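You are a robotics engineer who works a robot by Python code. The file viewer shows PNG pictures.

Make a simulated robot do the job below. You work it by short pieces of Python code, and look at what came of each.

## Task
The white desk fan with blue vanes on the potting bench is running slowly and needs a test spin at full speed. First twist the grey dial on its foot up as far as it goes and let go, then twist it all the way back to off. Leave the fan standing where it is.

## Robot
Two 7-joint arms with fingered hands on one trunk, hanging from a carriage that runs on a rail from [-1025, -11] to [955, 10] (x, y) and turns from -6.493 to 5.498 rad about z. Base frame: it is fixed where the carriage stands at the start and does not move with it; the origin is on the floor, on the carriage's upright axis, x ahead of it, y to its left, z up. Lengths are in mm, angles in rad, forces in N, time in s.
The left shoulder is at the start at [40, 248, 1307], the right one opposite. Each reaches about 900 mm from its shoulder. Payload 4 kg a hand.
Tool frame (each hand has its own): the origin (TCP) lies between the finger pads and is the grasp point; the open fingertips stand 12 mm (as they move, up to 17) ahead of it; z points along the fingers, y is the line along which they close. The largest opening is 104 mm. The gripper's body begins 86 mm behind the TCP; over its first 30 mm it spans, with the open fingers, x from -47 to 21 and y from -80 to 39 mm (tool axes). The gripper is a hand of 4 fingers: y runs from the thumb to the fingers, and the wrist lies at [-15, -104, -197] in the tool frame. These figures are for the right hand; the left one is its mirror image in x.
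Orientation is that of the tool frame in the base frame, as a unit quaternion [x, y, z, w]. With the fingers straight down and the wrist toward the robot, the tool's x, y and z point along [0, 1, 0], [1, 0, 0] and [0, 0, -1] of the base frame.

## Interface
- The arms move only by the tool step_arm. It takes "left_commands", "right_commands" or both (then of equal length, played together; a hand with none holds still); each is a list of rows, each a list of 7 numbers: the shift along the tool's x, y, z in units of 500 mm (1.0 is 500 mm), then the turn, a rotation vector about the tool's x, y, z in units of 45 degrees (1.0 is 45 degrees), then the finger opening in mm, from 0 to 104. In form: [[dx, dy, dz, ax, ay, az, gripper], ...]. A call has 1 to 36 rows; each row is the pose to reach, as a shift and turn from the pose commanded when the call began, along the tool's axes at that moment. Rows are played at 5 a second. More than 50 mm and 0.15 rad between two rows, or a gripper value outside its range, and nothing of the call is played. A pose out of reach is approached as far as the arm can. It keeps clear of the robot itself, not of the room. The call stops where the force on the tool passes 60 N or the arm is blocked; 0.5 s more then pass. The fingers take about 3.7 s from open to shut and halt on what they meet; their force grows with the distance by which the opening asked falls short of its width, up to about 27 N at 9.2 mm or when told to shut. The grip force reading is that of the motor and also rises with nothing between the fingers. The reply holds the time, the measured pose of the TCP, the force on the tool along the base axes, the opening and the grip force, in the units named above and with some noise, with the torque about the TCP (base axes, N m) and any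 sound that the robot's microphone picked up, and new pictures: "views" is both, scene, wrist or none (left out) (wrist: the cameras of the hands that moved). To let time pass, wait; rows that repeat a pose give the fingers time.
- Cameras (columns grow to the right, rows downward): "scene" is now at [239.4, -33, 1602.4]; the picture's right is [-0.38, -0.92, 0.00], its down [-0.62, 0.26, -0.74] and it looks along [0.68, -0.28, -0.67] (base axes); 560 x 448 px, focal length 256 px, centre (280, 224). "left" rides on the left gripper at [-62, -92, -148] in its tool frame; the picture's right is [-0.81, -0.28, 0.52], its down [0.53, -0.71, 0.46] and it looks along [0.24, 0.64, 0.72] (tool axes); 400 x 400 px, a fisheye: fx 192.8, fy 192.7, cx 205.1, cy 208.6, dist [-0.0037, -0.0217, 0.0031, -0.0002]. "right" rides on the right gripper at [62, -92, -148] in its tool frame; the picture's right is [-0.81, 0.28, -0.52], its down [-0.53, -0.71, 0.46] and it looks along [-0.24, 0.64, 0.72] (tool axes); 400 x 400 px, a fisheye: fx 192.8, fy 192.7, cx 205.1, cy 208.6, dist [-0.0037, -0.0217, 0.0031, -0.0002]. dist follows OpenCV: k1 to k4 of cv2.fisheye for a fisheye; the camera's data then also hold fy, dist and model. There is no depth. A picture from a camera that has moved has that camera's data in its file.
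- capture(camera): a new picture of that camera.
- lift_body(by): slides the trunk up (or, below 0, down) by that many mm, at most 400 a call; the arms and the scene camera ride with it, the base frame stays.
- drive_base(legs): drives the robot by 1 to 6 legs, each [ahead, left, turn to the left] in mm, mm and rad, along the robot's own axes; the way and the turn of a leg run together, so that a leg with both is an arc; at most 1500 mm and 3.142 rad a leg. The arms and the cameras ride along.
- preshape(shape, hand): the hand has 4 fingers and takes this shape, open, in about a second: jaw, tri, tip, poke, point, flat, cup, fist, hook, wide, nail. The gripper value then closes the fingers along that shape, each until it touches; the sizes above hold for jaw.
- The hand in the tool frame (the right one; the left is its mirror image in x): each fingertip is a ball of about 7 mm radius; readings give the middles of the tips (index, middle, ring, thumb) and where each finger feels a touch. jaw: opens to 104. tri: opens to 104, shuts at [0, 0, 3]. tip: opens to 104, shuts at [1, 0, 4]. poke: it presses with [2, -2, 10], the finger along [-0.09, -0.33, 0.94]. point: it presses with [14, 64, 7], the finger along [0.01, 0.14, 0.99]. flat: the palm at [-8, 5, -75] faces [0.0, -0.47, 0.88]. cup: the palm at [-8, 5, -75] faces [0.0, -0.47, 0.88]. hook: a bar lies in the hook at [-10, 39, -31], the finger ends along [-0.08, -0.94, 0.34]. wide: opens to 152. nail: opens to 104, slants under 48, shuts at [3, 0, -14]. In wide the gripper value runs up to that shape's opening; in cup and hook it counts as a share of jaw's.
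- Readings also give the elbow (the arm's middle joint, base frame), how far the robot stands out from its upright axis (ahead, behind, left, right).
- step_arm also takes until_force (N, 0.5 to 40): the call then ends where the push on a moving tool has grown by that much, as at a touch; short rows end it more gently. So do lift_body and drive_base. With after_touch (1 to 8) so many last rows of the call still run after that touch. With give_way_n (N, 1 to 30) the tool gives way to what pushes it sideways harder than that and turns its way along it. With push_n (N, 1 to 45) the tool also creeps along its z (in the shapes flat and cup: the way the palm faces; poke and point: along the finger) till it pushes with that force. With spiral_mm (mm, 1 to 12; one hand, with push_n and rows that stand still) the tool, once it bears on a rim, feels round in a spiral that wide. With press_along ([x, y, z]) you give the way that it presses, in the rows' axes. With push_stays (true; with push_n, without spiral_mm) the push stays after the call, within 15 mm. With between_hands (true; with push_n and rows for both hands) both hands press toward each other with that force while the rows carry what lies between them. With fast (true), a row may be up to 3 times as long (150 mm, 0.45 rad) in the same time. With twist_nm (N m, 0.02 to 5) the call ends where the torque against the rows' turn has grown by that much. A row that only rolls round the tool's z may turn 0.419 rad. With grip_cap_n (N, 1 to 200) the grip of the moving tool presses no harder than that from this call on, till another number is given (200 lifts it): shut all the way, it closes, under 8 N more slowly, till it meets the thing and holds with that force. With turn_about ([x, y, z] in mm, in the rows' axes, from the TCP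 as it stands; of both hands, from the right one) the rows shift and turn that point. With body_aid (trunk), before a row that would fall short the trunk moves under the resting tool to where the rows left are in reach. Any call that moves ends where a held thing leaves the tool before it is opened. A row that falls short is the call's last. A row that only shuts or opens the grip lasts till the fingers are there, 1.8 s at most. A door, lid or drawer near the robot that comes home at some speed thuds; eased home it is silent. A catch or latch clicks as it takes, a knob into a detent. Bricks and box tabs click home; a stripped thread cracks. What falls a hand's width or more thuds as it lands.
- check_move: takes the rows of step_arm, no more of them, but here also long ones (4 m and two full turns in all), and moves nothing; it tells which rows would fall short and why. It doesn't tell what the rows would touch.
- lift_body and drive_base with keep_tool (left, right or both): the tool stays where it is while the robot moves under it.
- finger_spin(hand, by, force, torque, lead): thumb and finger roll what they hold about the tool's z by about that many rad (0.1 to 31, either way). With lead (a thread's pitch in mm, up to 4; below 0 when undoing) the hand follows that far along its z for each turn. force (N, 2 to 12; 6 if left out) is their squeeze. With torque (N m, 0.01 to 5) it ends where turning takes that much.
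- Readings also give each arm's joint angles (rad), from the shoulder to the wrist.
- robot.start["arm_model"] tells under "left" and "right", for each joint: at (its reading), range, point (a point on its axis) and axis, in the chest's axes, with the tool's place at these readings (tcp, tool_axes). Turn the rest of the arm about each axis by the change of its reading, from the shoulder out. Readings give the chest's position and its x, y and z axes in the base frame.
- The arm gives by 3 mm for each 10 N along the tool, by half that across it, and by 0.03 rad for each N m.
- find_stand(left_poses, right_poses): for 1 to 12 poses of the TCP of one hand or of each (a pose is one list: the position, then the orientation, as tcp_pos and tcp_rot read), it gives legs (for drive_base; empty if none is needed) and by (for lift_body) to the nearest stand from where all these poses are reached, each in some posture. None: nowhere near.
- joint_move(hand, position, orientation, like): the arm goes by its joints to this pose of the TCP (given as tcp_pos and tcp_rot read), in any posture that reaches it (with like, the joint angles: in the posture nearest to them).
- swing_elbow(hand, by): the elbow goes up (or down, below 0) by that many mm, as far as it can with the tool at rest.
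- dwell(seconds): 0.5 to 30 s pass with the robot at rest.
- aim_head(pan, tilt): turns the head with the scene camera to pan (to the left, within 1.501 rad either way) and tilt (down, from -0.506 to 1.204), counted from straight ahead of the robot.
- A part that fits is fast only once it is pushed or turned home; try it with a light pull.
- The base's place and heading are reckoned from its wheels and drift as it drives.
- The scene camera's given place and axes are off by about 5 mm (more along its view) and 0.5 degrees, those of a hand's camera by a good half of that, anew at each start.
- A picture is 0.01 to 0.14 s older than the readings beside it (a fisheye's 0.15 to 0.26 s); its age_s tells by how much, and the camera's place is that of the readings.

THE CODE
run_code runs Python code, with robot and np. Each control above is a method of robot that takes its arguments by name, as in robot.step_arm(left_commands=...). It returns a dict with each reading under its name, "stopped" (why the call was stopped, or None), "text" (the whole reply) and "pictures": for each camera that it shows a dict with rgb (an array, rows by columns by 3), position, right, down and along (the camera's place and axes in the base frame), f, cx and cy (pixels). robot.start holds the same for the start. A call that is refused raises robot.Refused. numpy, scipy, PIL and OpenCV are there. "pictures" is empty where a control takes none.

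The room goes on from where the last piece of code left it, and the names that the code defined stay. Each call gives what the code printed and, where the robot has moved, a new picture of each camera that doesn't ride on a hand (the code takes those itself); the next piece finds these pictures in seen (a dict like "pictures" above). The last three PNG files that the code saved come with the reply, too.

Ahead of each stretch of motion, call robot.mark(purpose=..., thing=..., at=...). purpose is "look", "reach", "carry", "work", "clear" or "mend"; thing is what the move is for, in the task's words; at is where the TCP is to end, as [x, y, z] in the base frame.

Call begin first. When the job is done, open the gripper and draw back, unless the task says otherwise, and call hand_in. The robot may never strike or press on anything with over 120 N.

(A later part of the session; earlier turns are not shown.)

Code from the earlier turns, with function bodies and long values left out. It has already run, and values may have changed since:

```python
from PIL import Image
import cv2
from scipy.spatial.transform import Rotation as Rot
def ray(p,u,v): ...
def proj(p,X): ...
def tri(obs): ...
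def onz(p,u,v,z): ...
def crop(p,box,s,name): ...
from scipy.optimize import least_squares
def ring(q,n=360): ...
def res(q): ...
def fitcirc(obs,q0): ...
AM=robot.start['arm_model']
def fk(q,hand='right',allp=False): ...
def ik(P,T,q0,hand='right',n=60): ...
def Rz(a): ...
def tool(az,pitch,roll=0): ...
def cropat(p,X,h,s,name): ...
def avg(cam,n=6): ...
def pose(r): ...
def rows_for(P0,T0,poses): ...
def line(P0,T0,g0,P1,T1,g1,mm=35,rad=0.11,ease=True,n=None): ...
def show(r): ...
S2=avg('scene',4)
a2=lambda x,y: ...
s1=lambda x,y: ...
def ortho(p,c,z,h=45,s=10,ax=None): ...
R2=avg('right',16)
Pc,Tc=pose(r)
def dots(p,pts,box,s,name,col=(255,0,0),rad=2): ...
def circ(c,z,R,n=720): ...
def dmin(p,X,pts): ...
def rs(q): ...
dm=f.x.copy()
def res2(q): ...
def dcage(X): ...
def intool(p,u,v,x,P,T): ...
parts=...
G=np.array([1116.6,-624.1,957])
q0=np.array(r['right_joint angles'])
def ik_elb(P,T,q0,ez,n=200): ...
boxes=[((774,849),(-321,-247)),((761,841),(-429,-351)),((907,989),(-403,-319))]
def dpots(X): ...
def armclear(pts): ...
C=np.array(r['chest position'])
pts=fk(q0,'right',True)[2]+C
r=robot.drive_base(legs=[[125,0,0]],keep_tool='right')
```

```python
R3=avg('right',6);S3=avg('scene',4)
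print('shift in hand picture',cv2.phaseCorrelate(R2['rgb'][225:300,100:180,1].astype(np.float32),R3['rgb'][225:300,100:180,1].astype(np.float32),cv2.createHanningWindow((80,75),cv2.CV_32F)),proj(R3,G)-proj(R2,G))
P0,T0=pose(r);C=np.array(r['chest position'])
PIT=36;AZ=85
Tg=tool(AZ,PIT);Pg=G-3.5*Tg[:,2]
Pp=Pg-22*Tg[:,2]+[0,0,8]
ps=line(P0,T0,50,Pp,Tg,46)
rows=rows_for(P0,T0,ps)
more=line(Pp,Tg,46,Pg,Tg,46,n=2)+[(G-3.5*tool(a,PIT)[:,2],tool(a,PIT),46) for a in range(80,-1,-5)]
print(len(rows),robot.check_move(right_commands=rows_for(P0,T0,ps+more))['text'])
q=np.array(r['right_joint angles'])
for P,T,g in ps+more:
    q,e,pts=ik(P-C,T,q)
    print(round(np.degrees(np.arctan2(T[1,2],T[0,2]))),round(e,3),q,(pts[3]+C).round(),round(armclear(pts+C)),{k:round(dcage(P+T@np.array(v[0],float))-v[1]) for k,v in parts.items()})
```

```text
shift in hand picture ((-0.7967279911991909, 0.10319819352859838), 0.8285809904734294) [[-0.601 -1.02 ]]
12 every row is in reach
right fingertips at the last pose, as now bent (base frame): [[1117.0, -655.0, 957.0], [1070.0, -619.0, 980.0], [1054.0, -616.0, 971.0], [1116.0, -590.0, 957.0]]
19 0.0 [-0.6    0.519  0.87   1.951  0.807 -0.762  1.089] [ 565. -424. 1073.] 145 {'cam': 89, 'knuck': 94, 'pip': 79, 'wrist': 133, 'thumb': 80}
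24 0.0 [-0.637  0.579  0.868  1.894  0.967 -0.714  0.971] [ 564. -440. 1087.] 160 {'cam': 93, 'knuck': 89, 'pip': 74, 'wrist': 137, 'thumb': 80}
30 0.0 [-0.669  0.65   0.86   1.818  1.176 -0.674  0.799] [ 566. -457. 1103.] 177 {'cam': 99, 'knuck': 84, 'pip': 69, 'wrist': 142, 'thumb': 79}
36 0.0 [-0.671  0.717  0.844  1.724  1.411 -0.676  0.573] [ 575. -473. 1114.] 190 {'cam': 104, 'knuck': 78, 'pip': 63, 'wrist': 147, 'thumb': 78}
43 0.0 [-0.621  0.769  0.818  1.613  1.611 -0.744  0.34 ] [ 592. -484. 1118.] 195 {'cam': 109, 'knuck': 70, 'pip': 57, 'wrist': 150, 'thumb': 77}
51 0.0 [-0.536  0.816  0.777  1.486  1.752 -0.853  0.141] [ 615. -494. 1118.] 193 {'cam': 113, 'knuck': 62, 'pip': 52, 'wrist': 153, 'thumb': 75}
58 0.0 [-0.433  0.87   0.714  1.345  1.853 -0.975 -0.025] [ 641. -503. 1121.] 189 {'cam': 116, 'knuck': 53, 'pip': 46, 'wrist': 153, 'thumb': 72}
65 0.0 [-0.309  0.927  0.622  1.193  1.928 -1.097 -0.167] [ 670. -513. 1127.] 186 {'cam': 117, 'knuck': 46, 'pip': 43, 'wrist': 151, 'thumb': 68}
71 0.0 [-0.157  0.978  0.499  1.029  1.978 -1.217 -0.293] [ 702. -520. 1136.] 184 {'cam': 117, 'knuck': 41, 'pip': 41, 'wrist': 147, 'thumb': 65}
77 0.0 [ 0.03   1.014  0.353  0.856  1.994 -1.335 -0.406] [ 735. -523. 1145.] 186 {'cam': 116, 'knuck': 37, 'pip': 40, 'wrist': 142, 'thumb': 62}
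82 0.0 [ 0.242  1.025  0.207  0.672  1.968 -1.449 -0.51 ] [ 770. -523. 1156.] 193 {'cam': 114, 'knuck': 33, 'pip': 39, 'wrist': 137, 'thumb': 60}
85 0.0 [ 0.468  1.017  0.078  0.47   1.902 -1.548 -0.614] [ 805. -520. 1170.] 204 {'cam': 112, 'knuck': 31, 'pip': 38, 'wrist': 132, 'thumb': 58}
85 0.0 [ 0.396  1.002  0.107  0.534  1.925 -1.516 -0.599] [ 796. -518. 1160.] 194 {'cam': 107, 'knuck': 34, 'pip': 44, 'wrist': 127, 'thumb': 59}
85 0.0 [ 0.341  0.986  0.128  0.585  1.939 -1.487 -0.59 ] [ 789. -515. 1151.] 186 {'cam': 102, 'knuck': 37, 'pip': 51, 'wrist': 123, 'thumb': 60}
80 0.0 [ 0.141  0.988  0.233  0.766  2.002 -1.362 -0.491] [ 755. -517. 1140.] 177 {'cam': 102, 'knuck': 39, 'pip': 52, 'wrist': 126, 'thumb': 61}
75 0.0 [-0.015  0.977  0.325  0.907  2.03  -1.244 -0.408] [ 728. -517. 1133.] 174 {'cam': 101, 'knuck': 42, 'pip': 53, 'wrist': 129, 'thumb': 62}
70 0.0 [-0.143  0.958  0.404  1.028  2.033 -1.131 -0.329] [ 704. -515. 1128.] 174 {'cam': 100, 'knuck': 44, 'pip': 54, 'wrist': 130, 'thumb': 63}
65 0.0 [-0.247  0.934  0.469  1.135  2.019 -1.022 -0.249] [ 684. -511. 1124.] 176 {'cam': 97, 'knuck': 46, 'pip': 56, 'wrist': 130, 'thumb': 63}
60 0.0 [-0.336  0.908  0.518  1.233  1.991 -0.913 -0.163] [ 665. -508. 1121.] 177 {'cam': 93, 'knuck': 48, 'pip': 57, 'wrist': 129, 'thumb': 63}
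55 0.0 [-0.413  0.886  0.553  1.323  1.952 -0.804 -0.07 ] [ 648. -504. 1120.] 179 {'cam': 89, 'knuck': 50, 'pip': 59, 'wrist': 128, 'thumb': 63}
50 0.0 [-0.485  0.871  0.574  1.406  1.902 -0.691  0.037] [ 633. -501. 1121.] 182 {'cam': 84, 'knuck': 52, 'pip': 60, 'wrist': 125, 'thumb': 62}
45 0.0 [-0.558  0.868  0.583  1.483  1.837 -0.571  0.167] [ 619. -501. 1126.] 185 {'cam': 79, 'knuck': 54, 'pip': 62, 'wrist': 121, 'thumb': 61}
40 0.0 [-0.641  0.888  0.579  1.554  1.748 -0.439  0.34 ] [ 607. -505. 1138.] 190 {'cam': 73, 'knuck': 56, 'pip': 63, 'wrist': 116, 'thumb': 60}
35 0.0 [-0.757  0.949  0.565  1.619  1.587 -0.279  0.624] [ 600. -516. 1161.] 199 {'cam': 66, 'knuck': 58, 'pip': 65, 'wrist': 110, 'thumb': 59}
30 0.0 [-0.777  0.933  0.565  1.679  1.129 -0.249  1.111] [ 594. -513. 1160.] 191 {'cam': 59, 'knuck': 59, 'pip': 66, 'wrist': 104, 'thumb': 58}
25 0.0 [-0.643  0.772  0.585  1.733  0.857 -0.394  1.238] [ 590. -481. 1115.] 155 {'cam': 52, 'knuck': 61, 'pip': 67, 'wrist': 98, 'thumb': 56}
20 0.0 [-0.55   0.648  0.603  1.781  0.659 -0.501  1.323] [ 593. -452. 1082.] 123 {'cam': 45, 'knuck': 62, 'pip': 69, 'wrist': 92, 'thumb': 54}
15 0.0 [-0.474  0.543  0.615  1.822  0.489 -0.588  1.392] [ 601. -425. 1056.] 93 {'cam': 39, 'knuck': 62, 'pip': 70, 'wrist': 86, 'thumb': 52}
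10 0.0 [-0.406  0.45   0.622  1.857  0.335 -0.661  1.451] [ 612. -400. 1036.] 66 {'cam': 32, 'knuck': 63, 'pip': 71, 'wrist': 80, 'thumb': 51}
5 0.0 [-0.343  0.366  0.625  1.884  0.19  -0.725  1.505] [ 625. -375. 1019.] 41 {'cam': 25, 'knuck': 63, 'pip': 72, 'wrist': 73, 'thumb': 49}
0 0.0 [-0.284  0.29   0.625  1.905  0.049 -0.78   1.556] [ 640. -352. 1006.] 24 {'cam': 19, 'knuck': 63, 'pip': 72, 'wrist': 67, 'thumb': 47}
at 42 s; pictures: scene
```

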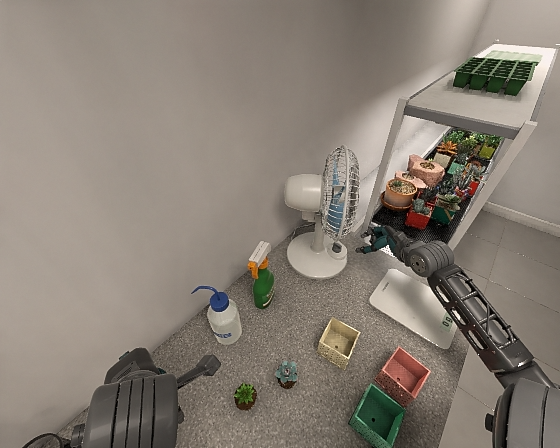

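```python
robot.mark(purpose='reach',thing='grey dial on the foot of the fan',at=list(Pg))
r=robot.step_arm(right_commands=rows);show(r)
R4=avg('right',8);S4=avg('scene',4)
P4,T4=pose(r);tips4=[P4+T4@t for t in r['right_fingertips']]
def dialpts(dm):
    c=dm[:2];z0,z1,R,z2,a,L,w,Rp=dm[2:10]
    f=np.array([np.cos(a),np.sin(a),0]);l=np.array([-f[1],f[0],0]);c3=np.r_[c,z2]
    k=[c3+L*f+w*l,c3+L*f-w*l,c3-L*f-w*l,c3-L*f+w*l,c3+L*f+w*l]
    return np.vstack([circ(c,z0,R,50),circ(c,z1,R,50)]+[np.linspace(a,b,8) for a,b in zip(k[:-1],k[1:])])
crop(R4,(0,0,400,400),3,'right.png')
dots(R4,np.vstack([dialpts(dm),tips4]),(140,210,240,310),12,'a.png')
dots(S4,np.vstack([dialpts(dm),tips4]),(305,205,385,285),12,'b.png',rad=1)
```

```text
stopped: None
clock: 45.2
right_tcp_pos: [1114.9, -643.1, 980.3]
right_tcp_rot: [0.658, 0.602, 0.334, -0.305]
right_ft_force: [0.7, -0.4, -0.3]
right_wrist_torque: [0.05, 0.03, -0.03]
right_gripper_width: 46.8
right_gripper_force: 0.1
right_shape: tip
right_fingertips: [[-0.1, 29.8, 4.2], [-8.6, -3.9, -46.9], [-24.8, -7.0, -55.0], [0.3, -30.9, 3.5]]
right_joint angles: [0.476, 0.997, 0.147, 0.473, 1.824, -1.56, -0.607]
right_elbow: [804.1, -518.1, 1163.6]
right joints allow a turn about the tool's z of: [1.92, 0.0]
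robot x, y, heading: [661.5, 7.4, -0.003]
chest position: [661.3, 6.1, 1306.8]
at 47 s; pictures: scene, right.png, a.png, b.png
```

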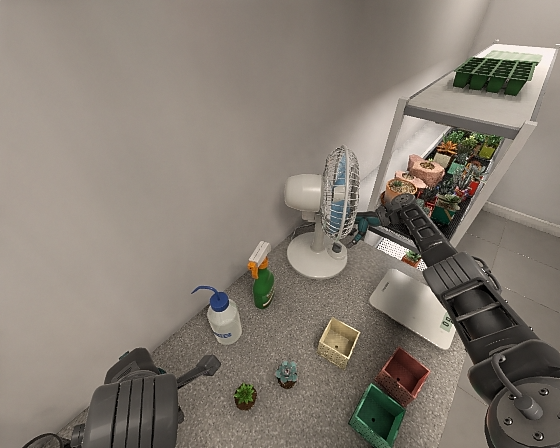

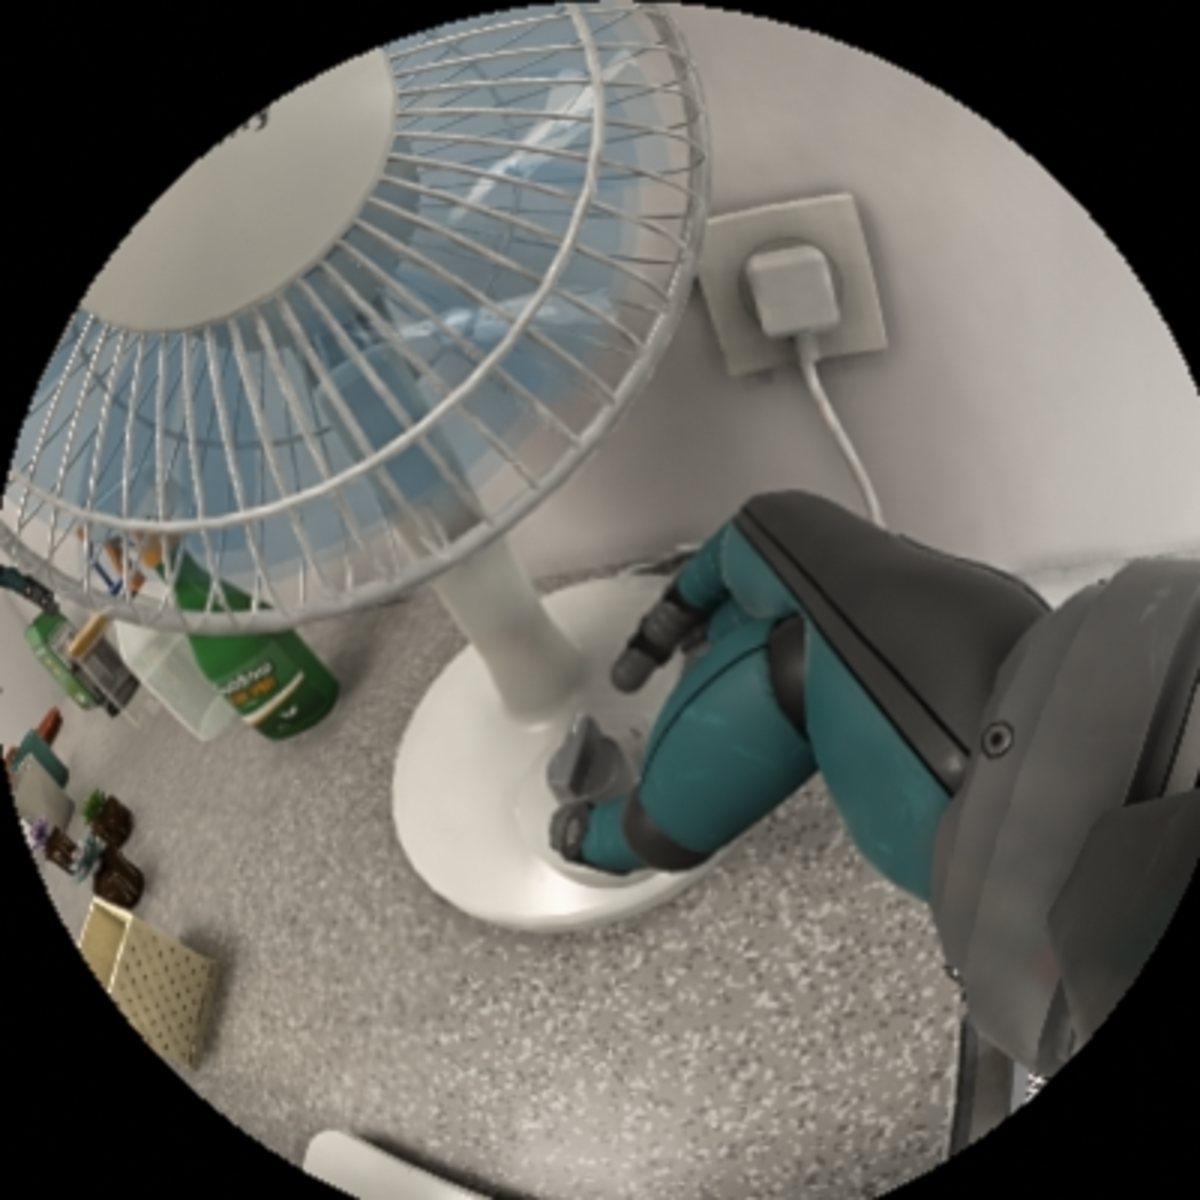

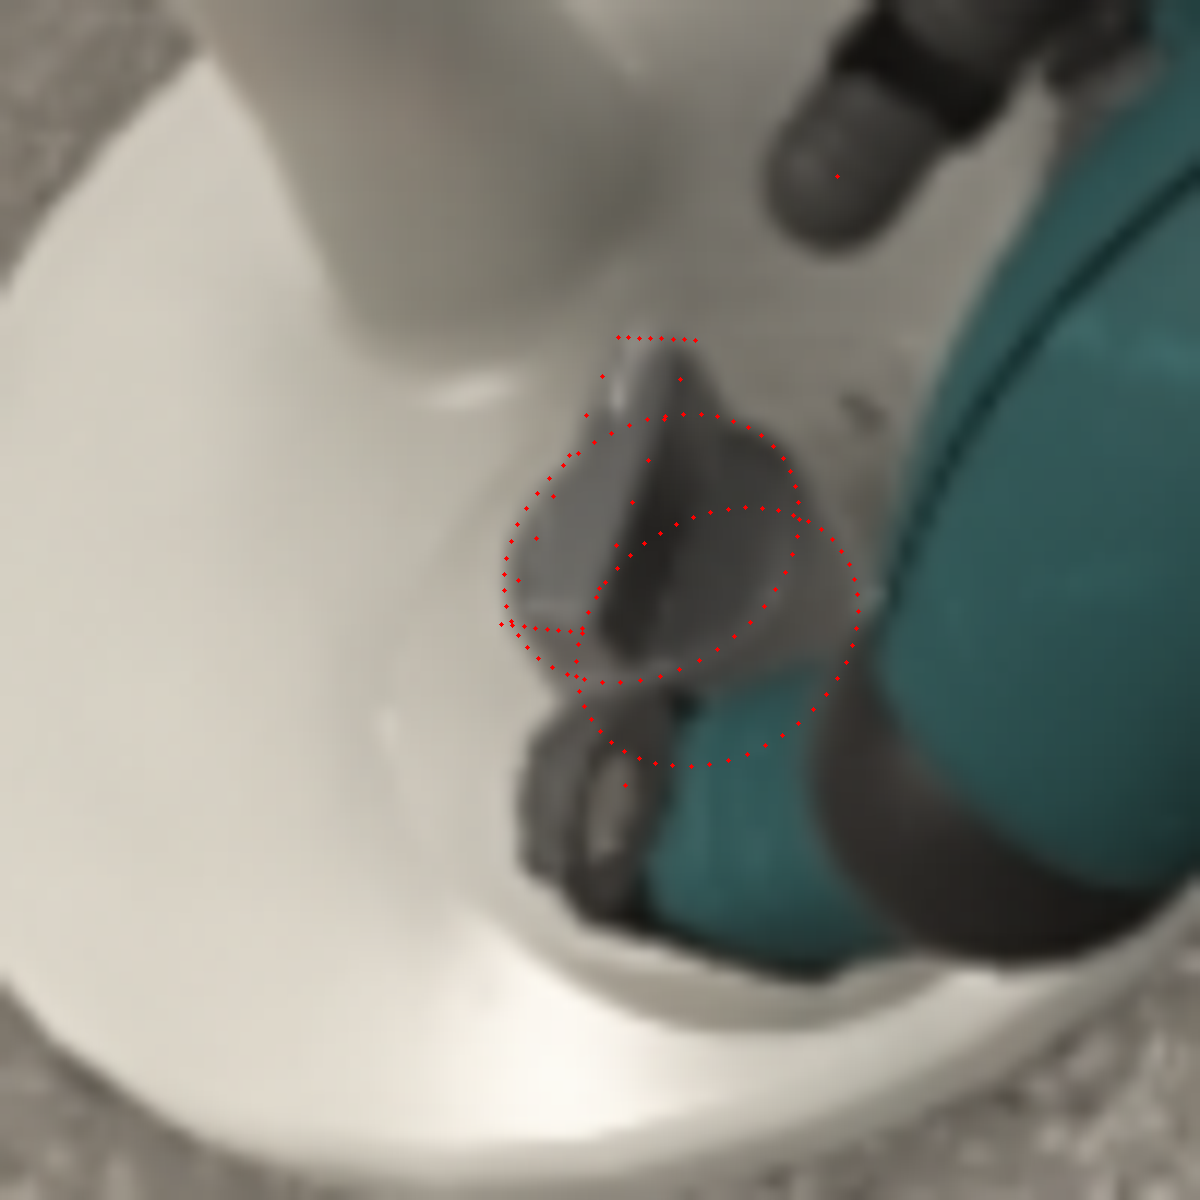

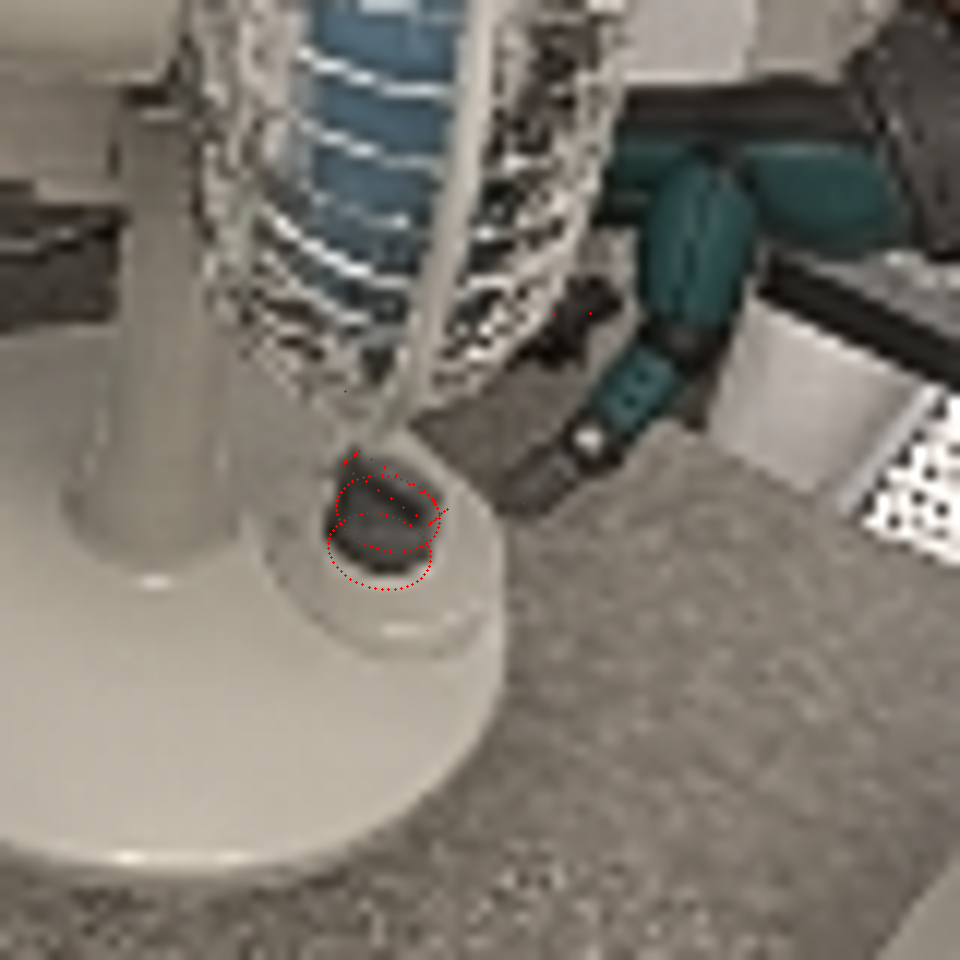

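```python
G=np.array([1116.6,-624.6,956.3])
Pg=G-4.2*Tg[:,2]
robot.mark(purpose='reach',thing='grey dial on the foot of the fan',at=list(Pg))
P0,T0=Pp,Tg
r=robot.step_arm(right_commands=rows_for(P0,T0,line(P0,T0,46,Pg,Tg,42,n=5,ease=False)),until_force=4);show(r)
if not r['stopped']:
    r=robot.step_arm(right_commands=[[0,0,0,0,0,0,15]]*3,grip_cap_n=14);show(r)
R5=avg('right',4);S5=avg('scene',3)
P5,T5=pose(r);tips5=[P5+T5@t for t in r['right_fingertips']];print(np.array(tips5),(tips5[0]+tips5[3])/2)
dots(R5,np.vstack([dialpts(dm),tips5]),(150,200,250,300),10,'a.png',rad=1)
dots(S5,np.vstack([tips5]),(305,205,385,285),12,'b.png',rad=1)
```

```text
stopped: None
clock: 49.0
right_tcp_pos: [1117.0, -626.5, 958.9]
right_tcp_rot: [0.659, 0.601, 0.335, -0.305]
right_ft_force: [-0.3, -0.3, -0.1]
right_wrist_torque: [0.03, 0.05, -0.01]
right_gripper_width: 43.6
right_gripper_force: 0.0
right_shape: tip
right_fingertips: [[0.9, 28.0, 4.4], [-8.6, -3.9, -46.9], [-24.8, -7.0, -55.0], [0.0, -29.2, 3.4]]
right_joint angles: [0.361, 0.958, 0.195, 0.579, 1.85, -1.506, -0.583]
right_elbow: [795.5, -509.9, 1147.7]
right joints allow a turn about the tool's z of: [1.92, 0.0]
robot x, y, heading: [661.5, 7.4, -0.003]
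chest position: [661.6, 5.9, 1306.8]
stopped: None
clock: 51.2
right_tcp_pos: [1116.9, -626.2, 958.7]
right_tcp_rot: [0.658, 0.602, 0.334, -0.305]
right_ft_force: [0.0, 1.9, -0.5]
right_mean force: [0.16, 0.87, 0.03]
right_wrist_torque: [0.01, 0.01, 0.01]
right_gripper_width: 26.8
right_gripper_force: 13.3
right_shape: tip
right_fingertips: [[1.0, 18.6, 3.5], [-8.1, -2.4, -58.2], [-24.8, -4.9, -64.0], [0.6, -19.5, 2.8]]
right_touch: [[-0.4, 15.1, 3.0], -, -, [0.1, -15.0, 2.4]]
right_joint angles: [0.367, 0.96, 0.194, 0.574, 1.848, -1.508, -0.585]
right_elbow: [794.1, -511.7, 1147.6]
right joints allow a turn about the tool's z of: [1.92, 0.0]
robot x, y, heading: [661.5, 7.4, -0.003]
chest position: [661.5, 6.4, 1306.8]
[[1135.731 -624.456  957.453]
 [1109.879 -677.52   986.549]
 [1106.1   -691.786  976.5  ]
 [1097.711 -621.86   957.515]] [1116.721 -623.158  957.484]
at 52 s; pictures: scene, a.png, b.png
```

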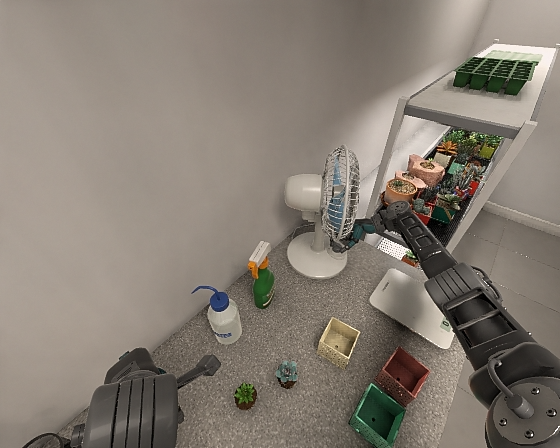

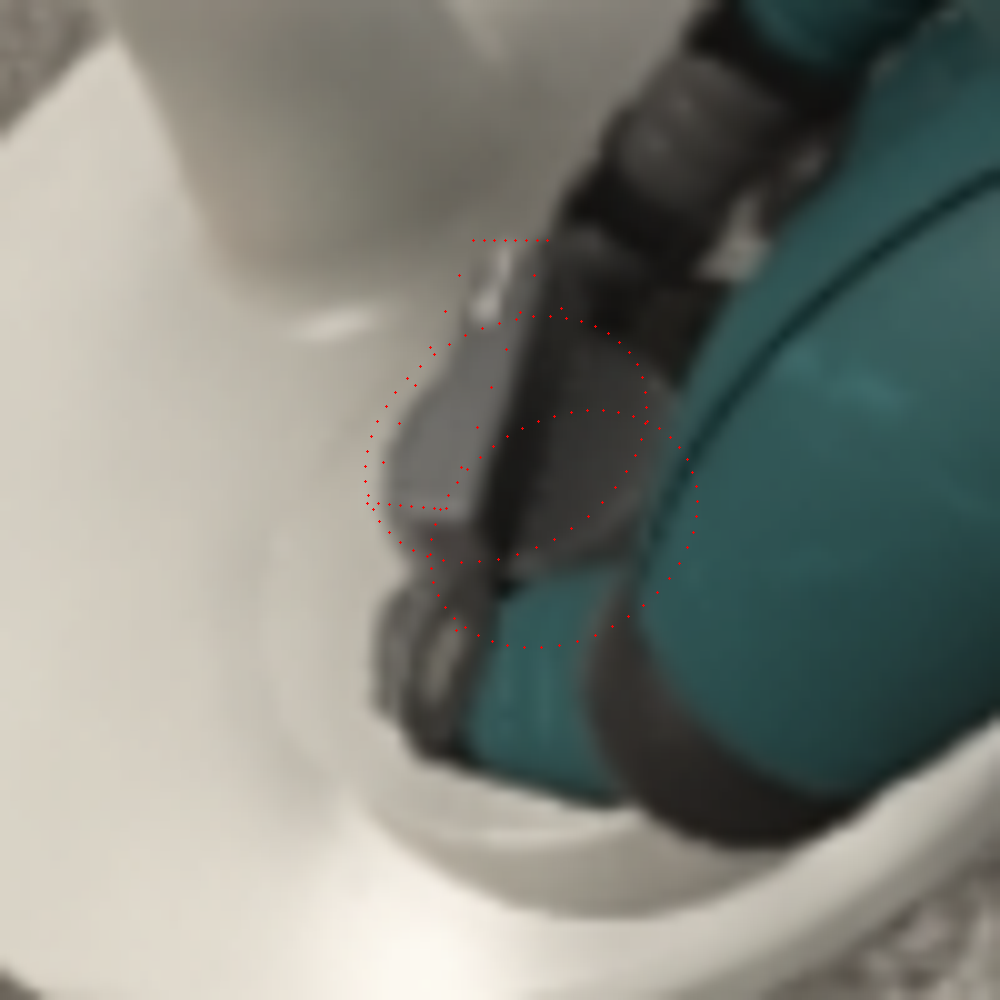

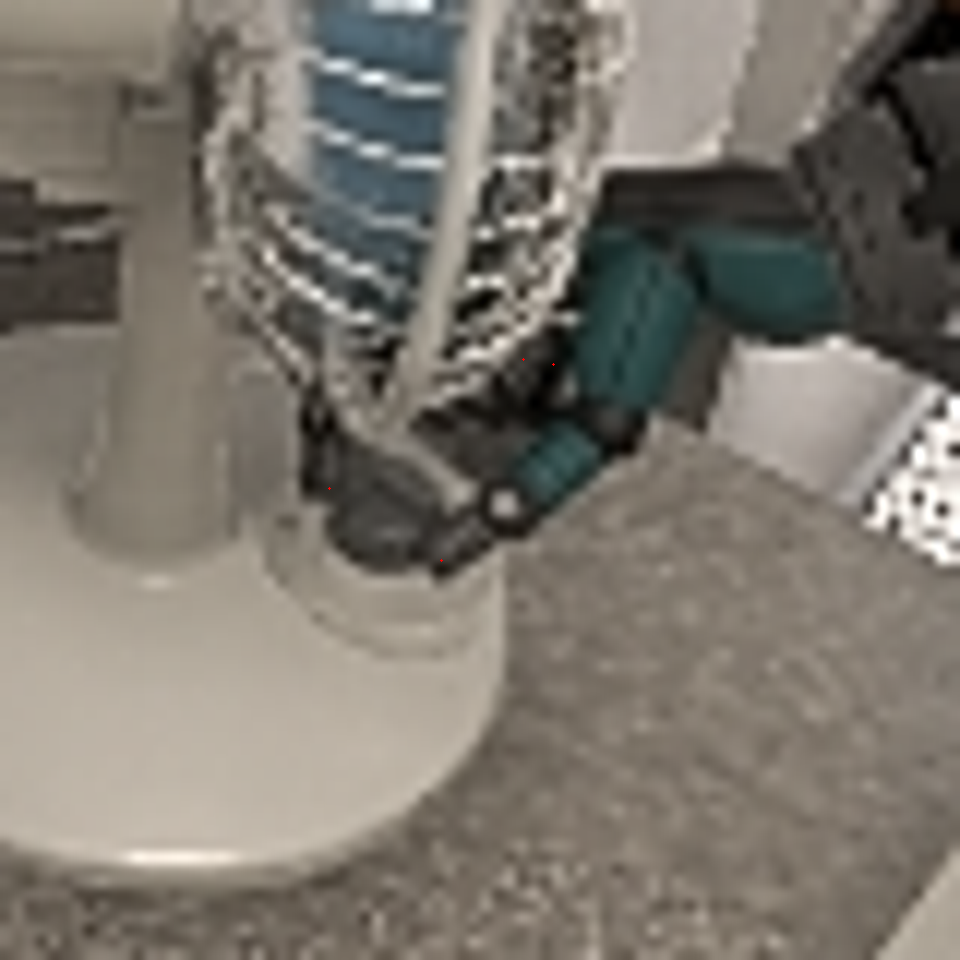

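```python
PIV=[-0.3,0,2.3]
def twist_rows(T,deg,step=4,g=15):
    n=int(np.ceil(abs(deg)/step));ax=T.T@np.array([0,0,1.])
    return [[0,0,0]+list(ax*deg*(i+1)/n/45)+[g] for i in range(n)]
def azim(T):return np.degrees(np.arctan2(T[1,2],T[0,2]))
def look(r,n=4):
    global Rn,Sn
    Rn=avg('right',n);Sn=avg('scene',2)
    P,T=pose(r);C=np.array(r['chest position']);pts=fk(r['right_joint angles'],'right',True)[2]+C
    print('az',azim(T).round(1),'pitch',np.degrees(-np.arcsin(T[2,2])).round(1),'pivot',P+T@PIV,'arm-pots',round(armclear(pts)),{k:round(dcage(P+T@np.array(v[0],float))-v[1]) for k,v in parts.items()})
    crop(Rn,(140,190,260,310),8,'a.png')
    crop(Sn,(280,140,560,448),4,'b.png')
robot.mark(purpose='work',thing='grey dial: twist up as far as it goes',at=list(Pg))
r=robot.step_arm(right_commands=twist_rows(Tg,-66),turn_about=PIV,twist_nm=0.22);show(r);look(r)
```

```text
stopped: None
clock: 56.4
right_tcp_pos: [1116.7, -625.3, 958.1]
right_tcp_rot: [0.878, 0.149, 0.448, -0.074]
right_ft_force: [5.0, 0.2, -0.6]
right_wrist_torque: [-0.03, -0.01, 0.01]
right_gripper_width: 25.6
right_gripper_force: 13.9
right_shape: tip
right_fingertips: [[1.1, 20.0, 3.8], [-8.1, -2.4, -58.2], [-24.9, -4.2, -66.2], [1.1, -19.6, 2.8]]
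right_touch: [[-0.1, 16.2, 2.5], -, -, [-0.4, -13.9, 1.7]]
right_joint angles: [-0.49, 0.597, 0.611, 1.777, 0.648, -0.538, 1.265]
right_elbow: [600.1, -437.1, 1066.5]
right joints allow a turn about the tool's z of: [2.618, -5.76]
robot x, y, heading: [661.5, 7.4, -0.003]
chest position: [661.9, 6.0, 1306.7]
heard: click
az 19.0 pitch 36.0 pivot [1118.294 -624.752  956.506] arm-pots 108 {'cam': 42, 'knuck': 61, 'pip': 69, 'wrist': 89, 'thumb': 53}
at 57 s; pictures: scene, a.png, b.png
```

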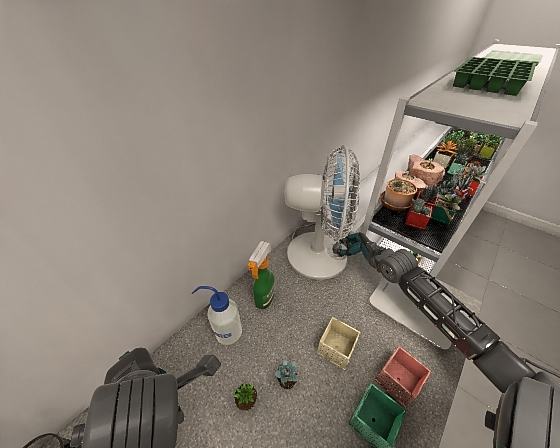

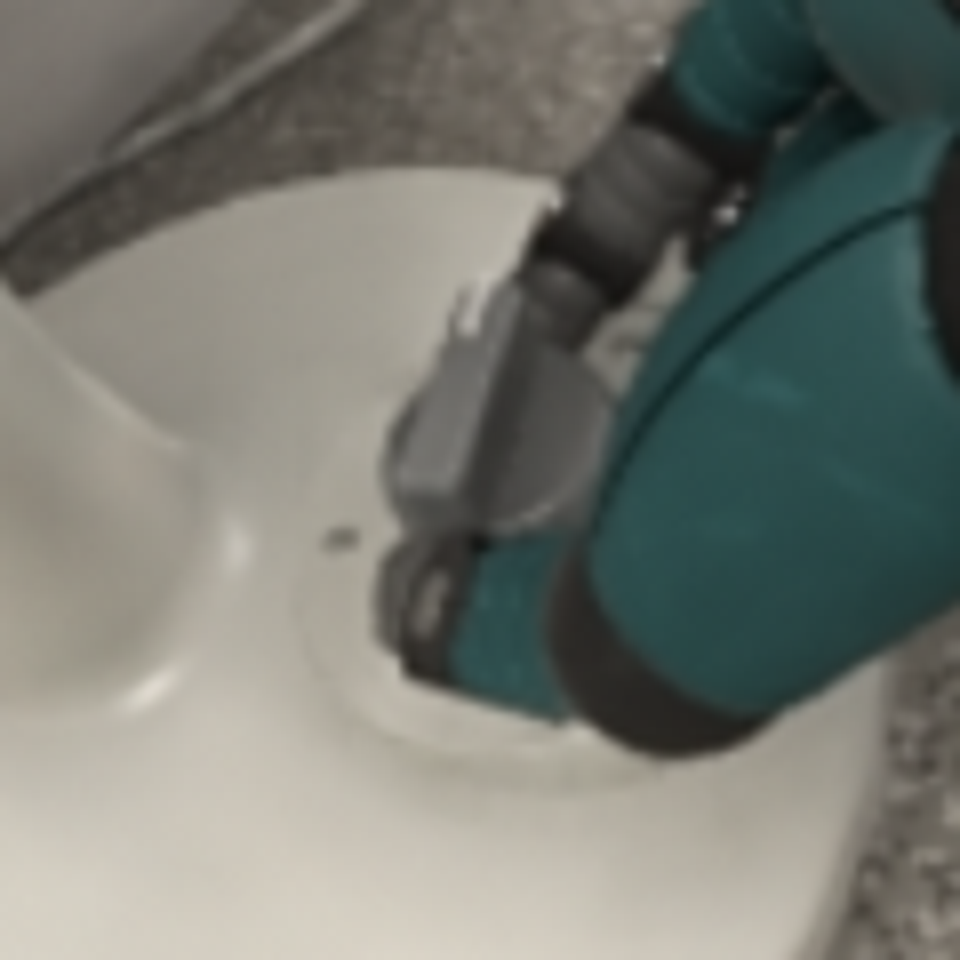

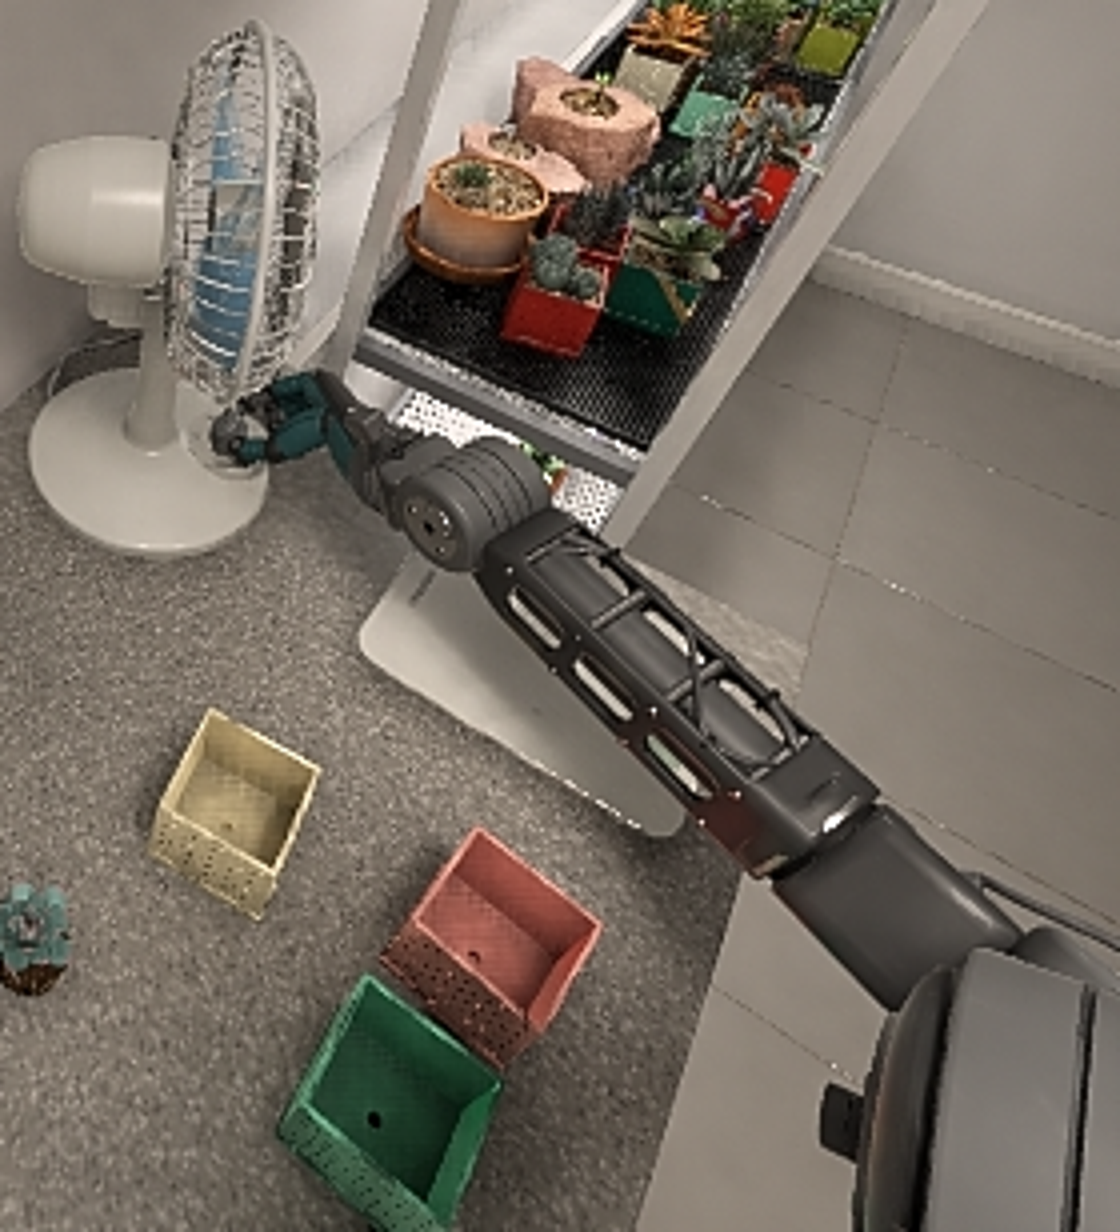

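```python
c=np.array([1117,-624.8,947.])
def pol(p,u,v,z=947):
    d=onz(p,u,v,z)-c;return round(np.degrees(np.arctan2(d[1],d[0]))),round(np.hypot(d[0],d[1]),1)
print('R4',pol(R4,140+862/12,210+412/12),pol(R4,140+865/12,210+480/12))
print('now',pol(Rn,140+342/8,190+540/8),pol(Rn,140+625/8,190+345/8))
a=onz(Rn,140+490/8,190+285/8,973)-onz(Rn,140+430/8,190+490/8,973);print('fin',np.degrees(np.arctan2(a[1],a[0])))
W=np.hstack([ortho(p,c,947,s=6) for p in (R3,R4,Rn)]);Image.fromarray(np.clip((W.astype(float)-50)*1.7,0,255).astype(np.uint8)).save('a.png')
P,T=pose(r);C=np.array(r['chest position'])
for up in (0,40,60,80):
    q,e=ik_elb(P-C,T,np.array(r['right_joint angles']),1066+up-1307);o=[]
    for az in range(18,-7,-2):
        T1=tool(az,36);q,e,pts=ik(G-3*T1[:,2]-C,T1,q)
        if az%6==0:o.append((az,round(pts[3][2]+1307),round(armclear(pts+C)),q[4:].round(2).tolist()))
    print(up,o)
```

```text
R4 (-22, np.float64(26.3)) (-36, np.float64(20.0))
now (38, np.float64(27.0)) (-84, np.float64(24.5))
fin -66.68967409989563
0 [(18, 1061, 101, [0.61, -0.56, 1.28]), (12, 1036, 67, [0.41, -0.65, 1.36]), (6, 1016, 37, [0.23, -0.72, 1.43]), (0, 1001, 19, [0.06, -0.78, 1.5]), (-6, 991, 7, [-0.11, -0.83, 1.56])]
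40 [(18, 1100, 134, [0.51, -0.47, 1.57]), (12, 1069, 101, [0.34, -0.59, 1.63]), (6, 1044, 70, [0.17, -0.69, 1.68]), (0, 1025, 43, [0.02, -0.77, 1.74]), (-6, 1010, 25, [-0.13, -0.85, 1.79])]
60 [(18, 1121, 149, [0.43, -0.43, 1.73]), (12, 1088, 117, [0.28, -0.56, 1.78]), (6, 1062, 88, [0.14, -0.67, 1.82]), (0, 1042, 62, [-0.0, -0.77, 1.87]), (-6, 1026, 39, [-0.14, -0.86, 1.93])]
80 [(18, 1141, 161, [0.33, -0.4, 1.91]), (12, 1110, 134, [0.21, -0.54, 1.94]), (6, 1085, 108, [0.09, -0.66, 1.98]), (0, 1064, 84, [-0.03, -0.77, 2.03]), (-6, 1047, 62, [-0.14, -0.88, 2.08])]
at 57 s; pictures: a.png
```

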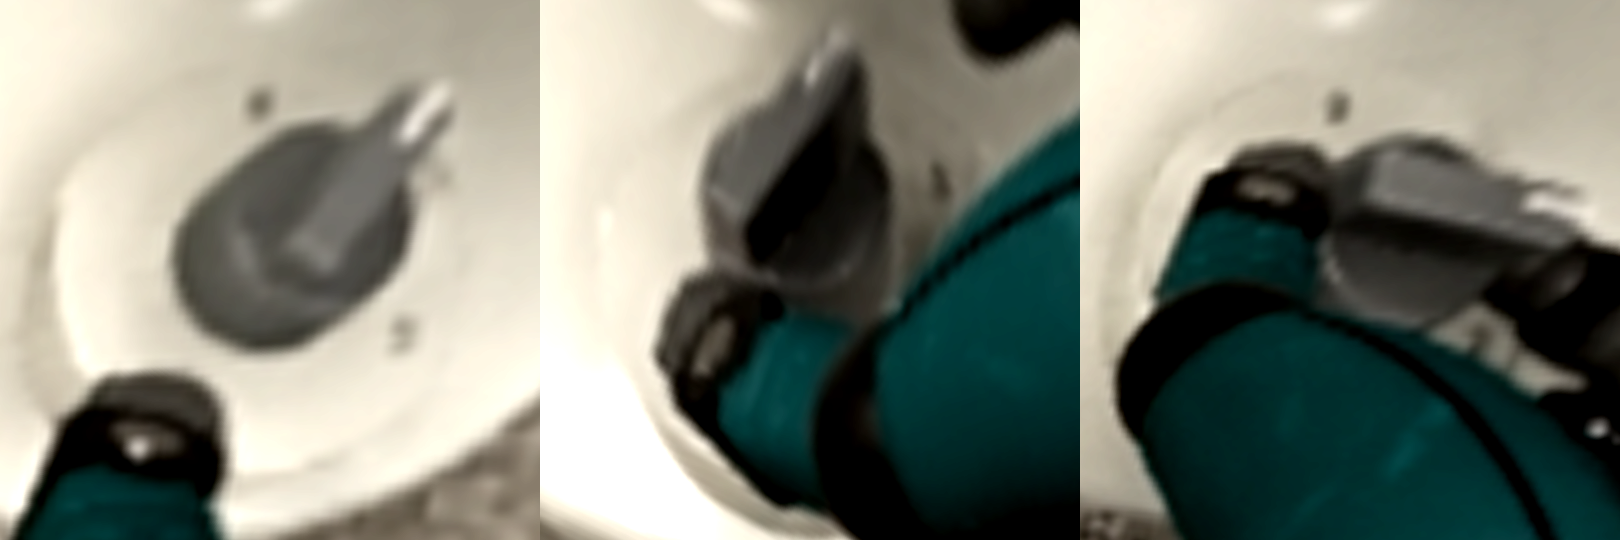

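```python
robot.mark(purpose='work',thing='grey dial: twist up as far as it goes',at=[1116,-625,958])
r=robot.swing_elbow(hand='right',by=80);show(r)
P,T=pose(r)
if r['right_elbow'][2]>1125 and not r['stopped']:
    rows=twist_rows(T,-24,step=2)
    for i,w in enumerate(rows):w[:3]=list(T.T@np.array([0.6,0,0])*min(1,(i+1)/3)/500)
    r=robot.step_arm(right_commands=rows,turn_about=PIV,twist_nm=0.18);show(r)
look(r)
```

```text
stopped: None
clock: 58.7
right_tcp_pos: [1116.8, -625.4, 958.2]
right_tcp_rot: [0.878, 0.148, 0.448, -0.074]
right_ft_force: [4.4, 0.4, -0.1]
right_wrist_torque: [-0.01, -0.02, -0.01]
right_gripper_width: 25.6
right_gripper_force: 13.8
right_shape: tip
right_fingertips: [[1.1, 20.0, 3.8], [-8.1, -2.4, -58.2], [-24.9, -4.2, -66.2], [1.1, -19.6, 2.8]]
right_touch: [[0.5, 16.6, 2.7], -, -, [0.2, -13.4, 1.9]]
right_joint angles: [-0.73, 0.874, 0.527, 1.778, 0.367, -0.382, 1.88]
right_elbow: [588.0, -502.8, 1142.8]
robot x, y, heading: [661.5, 7.4, -0.003]
chest position: [661.9, 6.0, 1306.7]
stopped: stopped in row 11 (right hand): the torque grew by the amount asked; the commanded pose is now the measured one
clock: 61.7
right_tcp_pos: [1117.4, -624.2, 959.1]
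right_tcp_rot: [0.891, -0.007, 0.454, 0.003]
right_ft_force: [2.5, 0.5, 0.0]
right_wrist_torque: [0.04, -0.03, 0.2]
right_gripper_width: 25.7
right_gripper_force: 13.9
right_shape: tip
right_fingertips: [[1.1, 20.0, 3.8], [-8.1, -2.4, -58.2], [-24.9, -4.2, -66.2], [0.0, -19.1, 2.9]]
right_touch: [[0.3, 15.3, 2.9], -, -, [0.3, -14.0, 2.2]]
right_joint angles: [-0.459, 0.585, 0.475, 1.894, -0.04, -0.794, 2.023]
right_elbow: [607.3, -430.9, 1057.4]
right joints allow a turn about the tool's z of: [2.269, -5.76]
robot x, y, heading: [661.5, 7.4, -0.003]
chest position: [661.7, 6.2, 1306.4]
heard: click
stopped in row 11 (right hand): the torque grew by the amount asked; the commanded pose is now the measured one
az -0.8 pitch 36.0 pivot [1119.084 -624.224  957.505] arm-pots 79 {'cam': 15, 'knuck': 60, 'pip': 71, 'wrist': 63, 'thumb': 44}
at 63 s; pictures: scene, a.png, b.png
```

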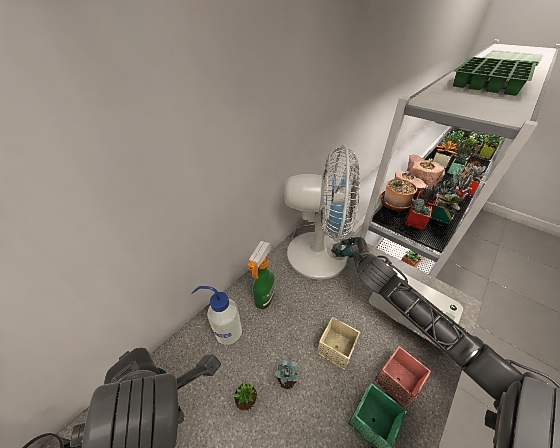

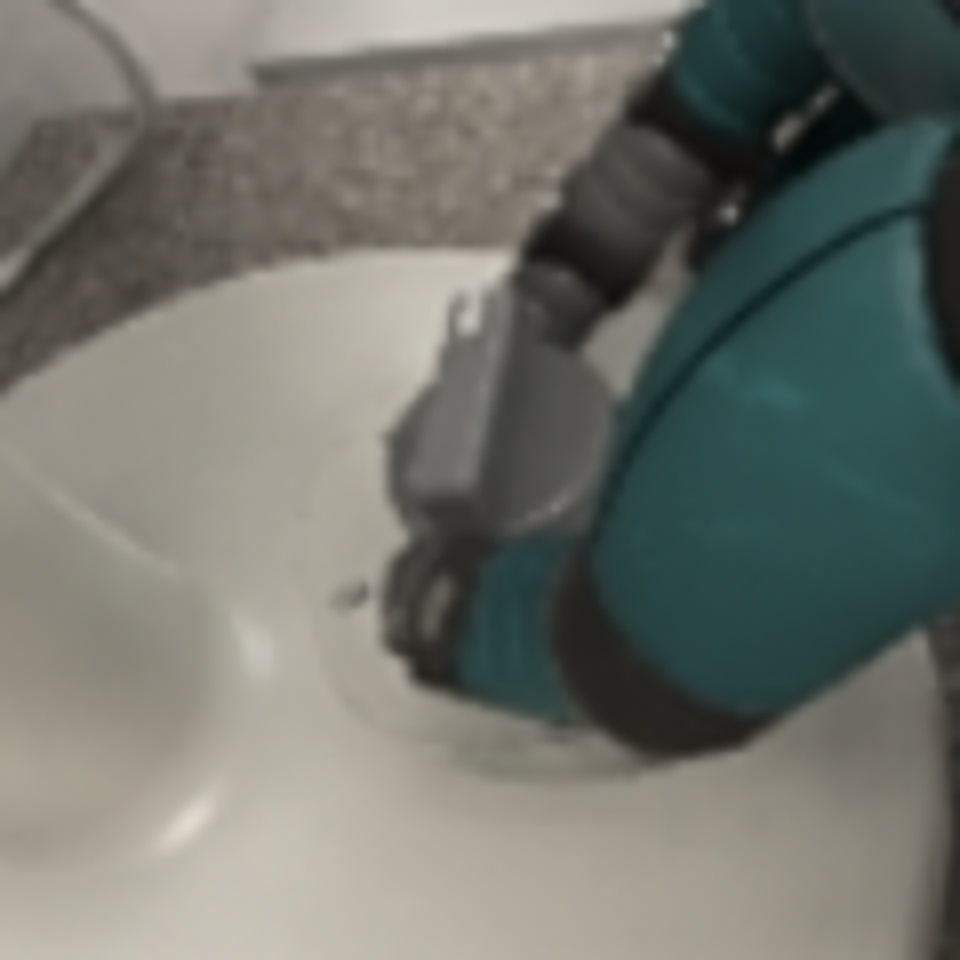

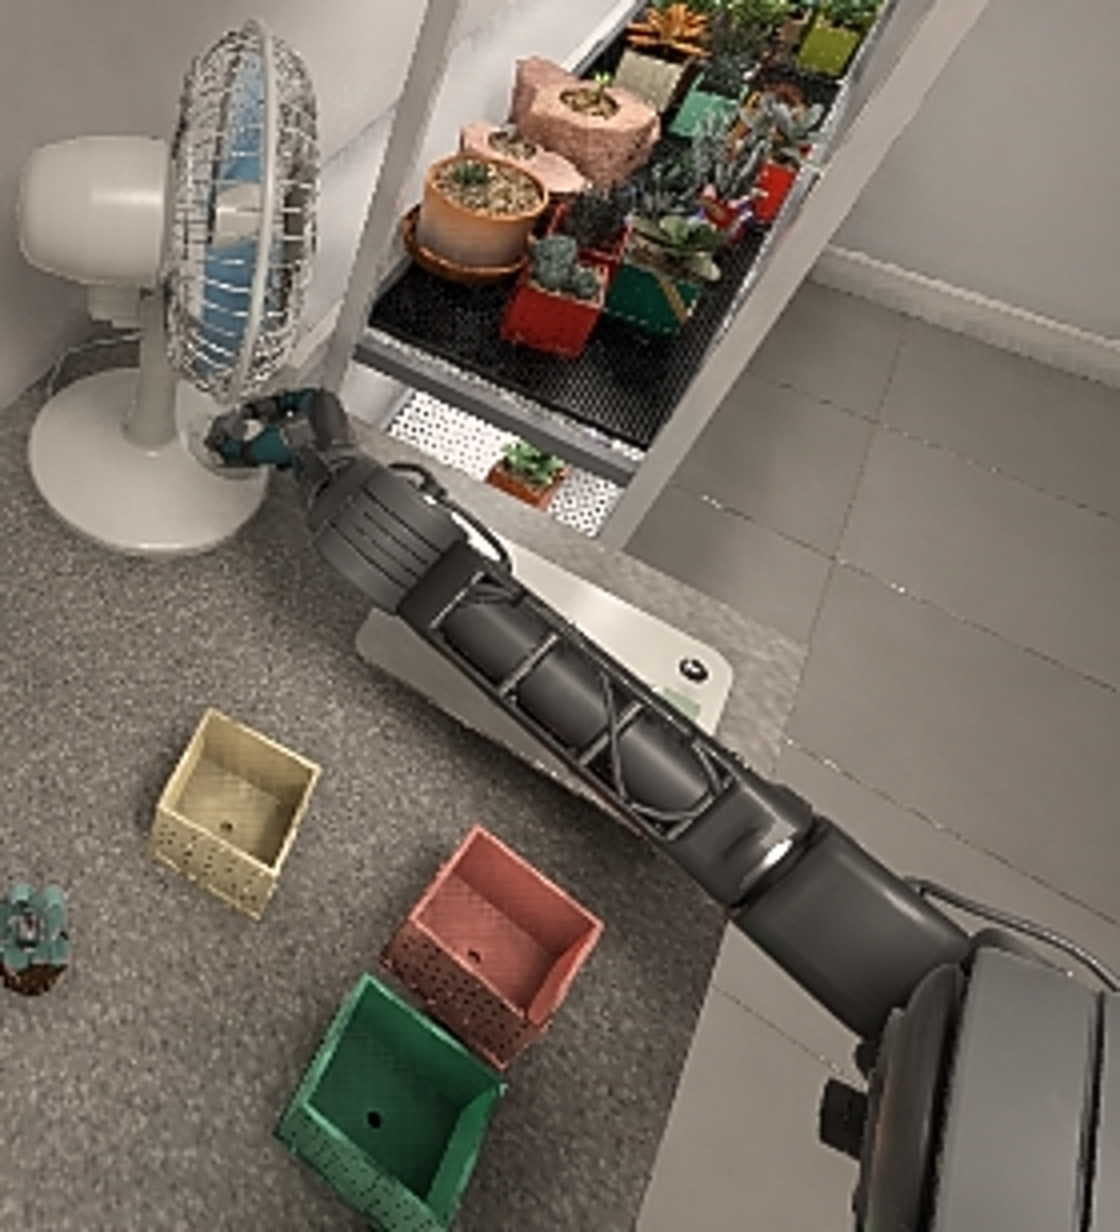

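```python
robot.mark(purpose='clear',thing='grey dial: let go at full speed',at=list(r['right_tcp_pos']))
r=robot.step_arm(right_commands=[[0,0,0,0,0,0,56]]);show(r)
r=robot.dwell(seconds=2.5);show(r)
look(r);Rmax=Rn
Image.fromarray(np.clip((ortho(Rn,c,973,s=8).astype(float)-50)*1.7,0,255).astype(np.uint8)).save('b.png')
dm2=dm.copy();dm2[:2]=[1117.5,-624.6];dm2[6]=np.radians(-85)
dots(Rn,dialpts(dm2),(150,200,250,300),10,'c.png',rad=1)
```

```text
stopped: None
clock: 64.5
right_tcp_pos: [1116.1, -626.2, 958.9]
right_tcp_rot: [0.891, -0.01, 0.453, 0.005]
right_ft_force: [-0.7, -0.3, -0.2]
right_mean force: [0.62, 0.36, -0.39]
right_wrist_torque: [0.0, 0.01, 0.0]
right_gripper_width: 55.4
right_gripper_force: 0.0
right_shape: tip
right_fingertips: [[-0.5, 35.5, 3.7], [-7.7, -3.3, -47.3], [-25.4, -6.7, -55.7], [-0.3, -36.1, 3.3]]
right_joint angles: [-0.457, 0.579, 0.475, 1.897, -0.047, -0.799, 2.025]
right_elbow: [607.9, -429.2, 1058.9]
right joints allow a turn about the tool's z of: [2.269, -5.76]
robot x, y, heading: [661.5, 7.4, -0.003]
chest position: [661.5, 6.0, 1306.4]
stopped: None
clock: 67.1
right_tcp_pos: [1117.1, -624.4, 959.6]
right_tcp_rot: [0.891, -0.01, 0.453, 0.005]
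right_ft_force: [-0.4, 0.3, -0.2]
right_mean force: [0.18, 0.0, 0.11]
right_wrist_torque: [0.01, 0.01, 0.04]
right_gripper_width: 55.4
right_gripper_force: 0.1
right_shape: tip
right_fingertips: [[-0.5, 35.5, 3.7], [-7.7, -3.3, -47.3], [-25.4, -6.7, -55.7], [-0.3, -36.1, 3.3]]
right_joint angles: [-0.454, 0.579, 0.473, 1.897, -0.049, -0.801, 2.025]
right_elbow: [608.2, -429.6, 1056.8]
robot x, y, heading: [661.5, 7.4, -0.003]
chest position: [661.5, 6.0, 1306.4]
az -1.3 pitch 36.1 pivot [1118.781 -624.437  958.002] arm-pots 77 {'cam': 14, 'knuck': 60, 'pip': 71, 'wrist': 62, 'thumb': 44}
at 68 s; pictures: scene, a.png, b.png, c.png
```

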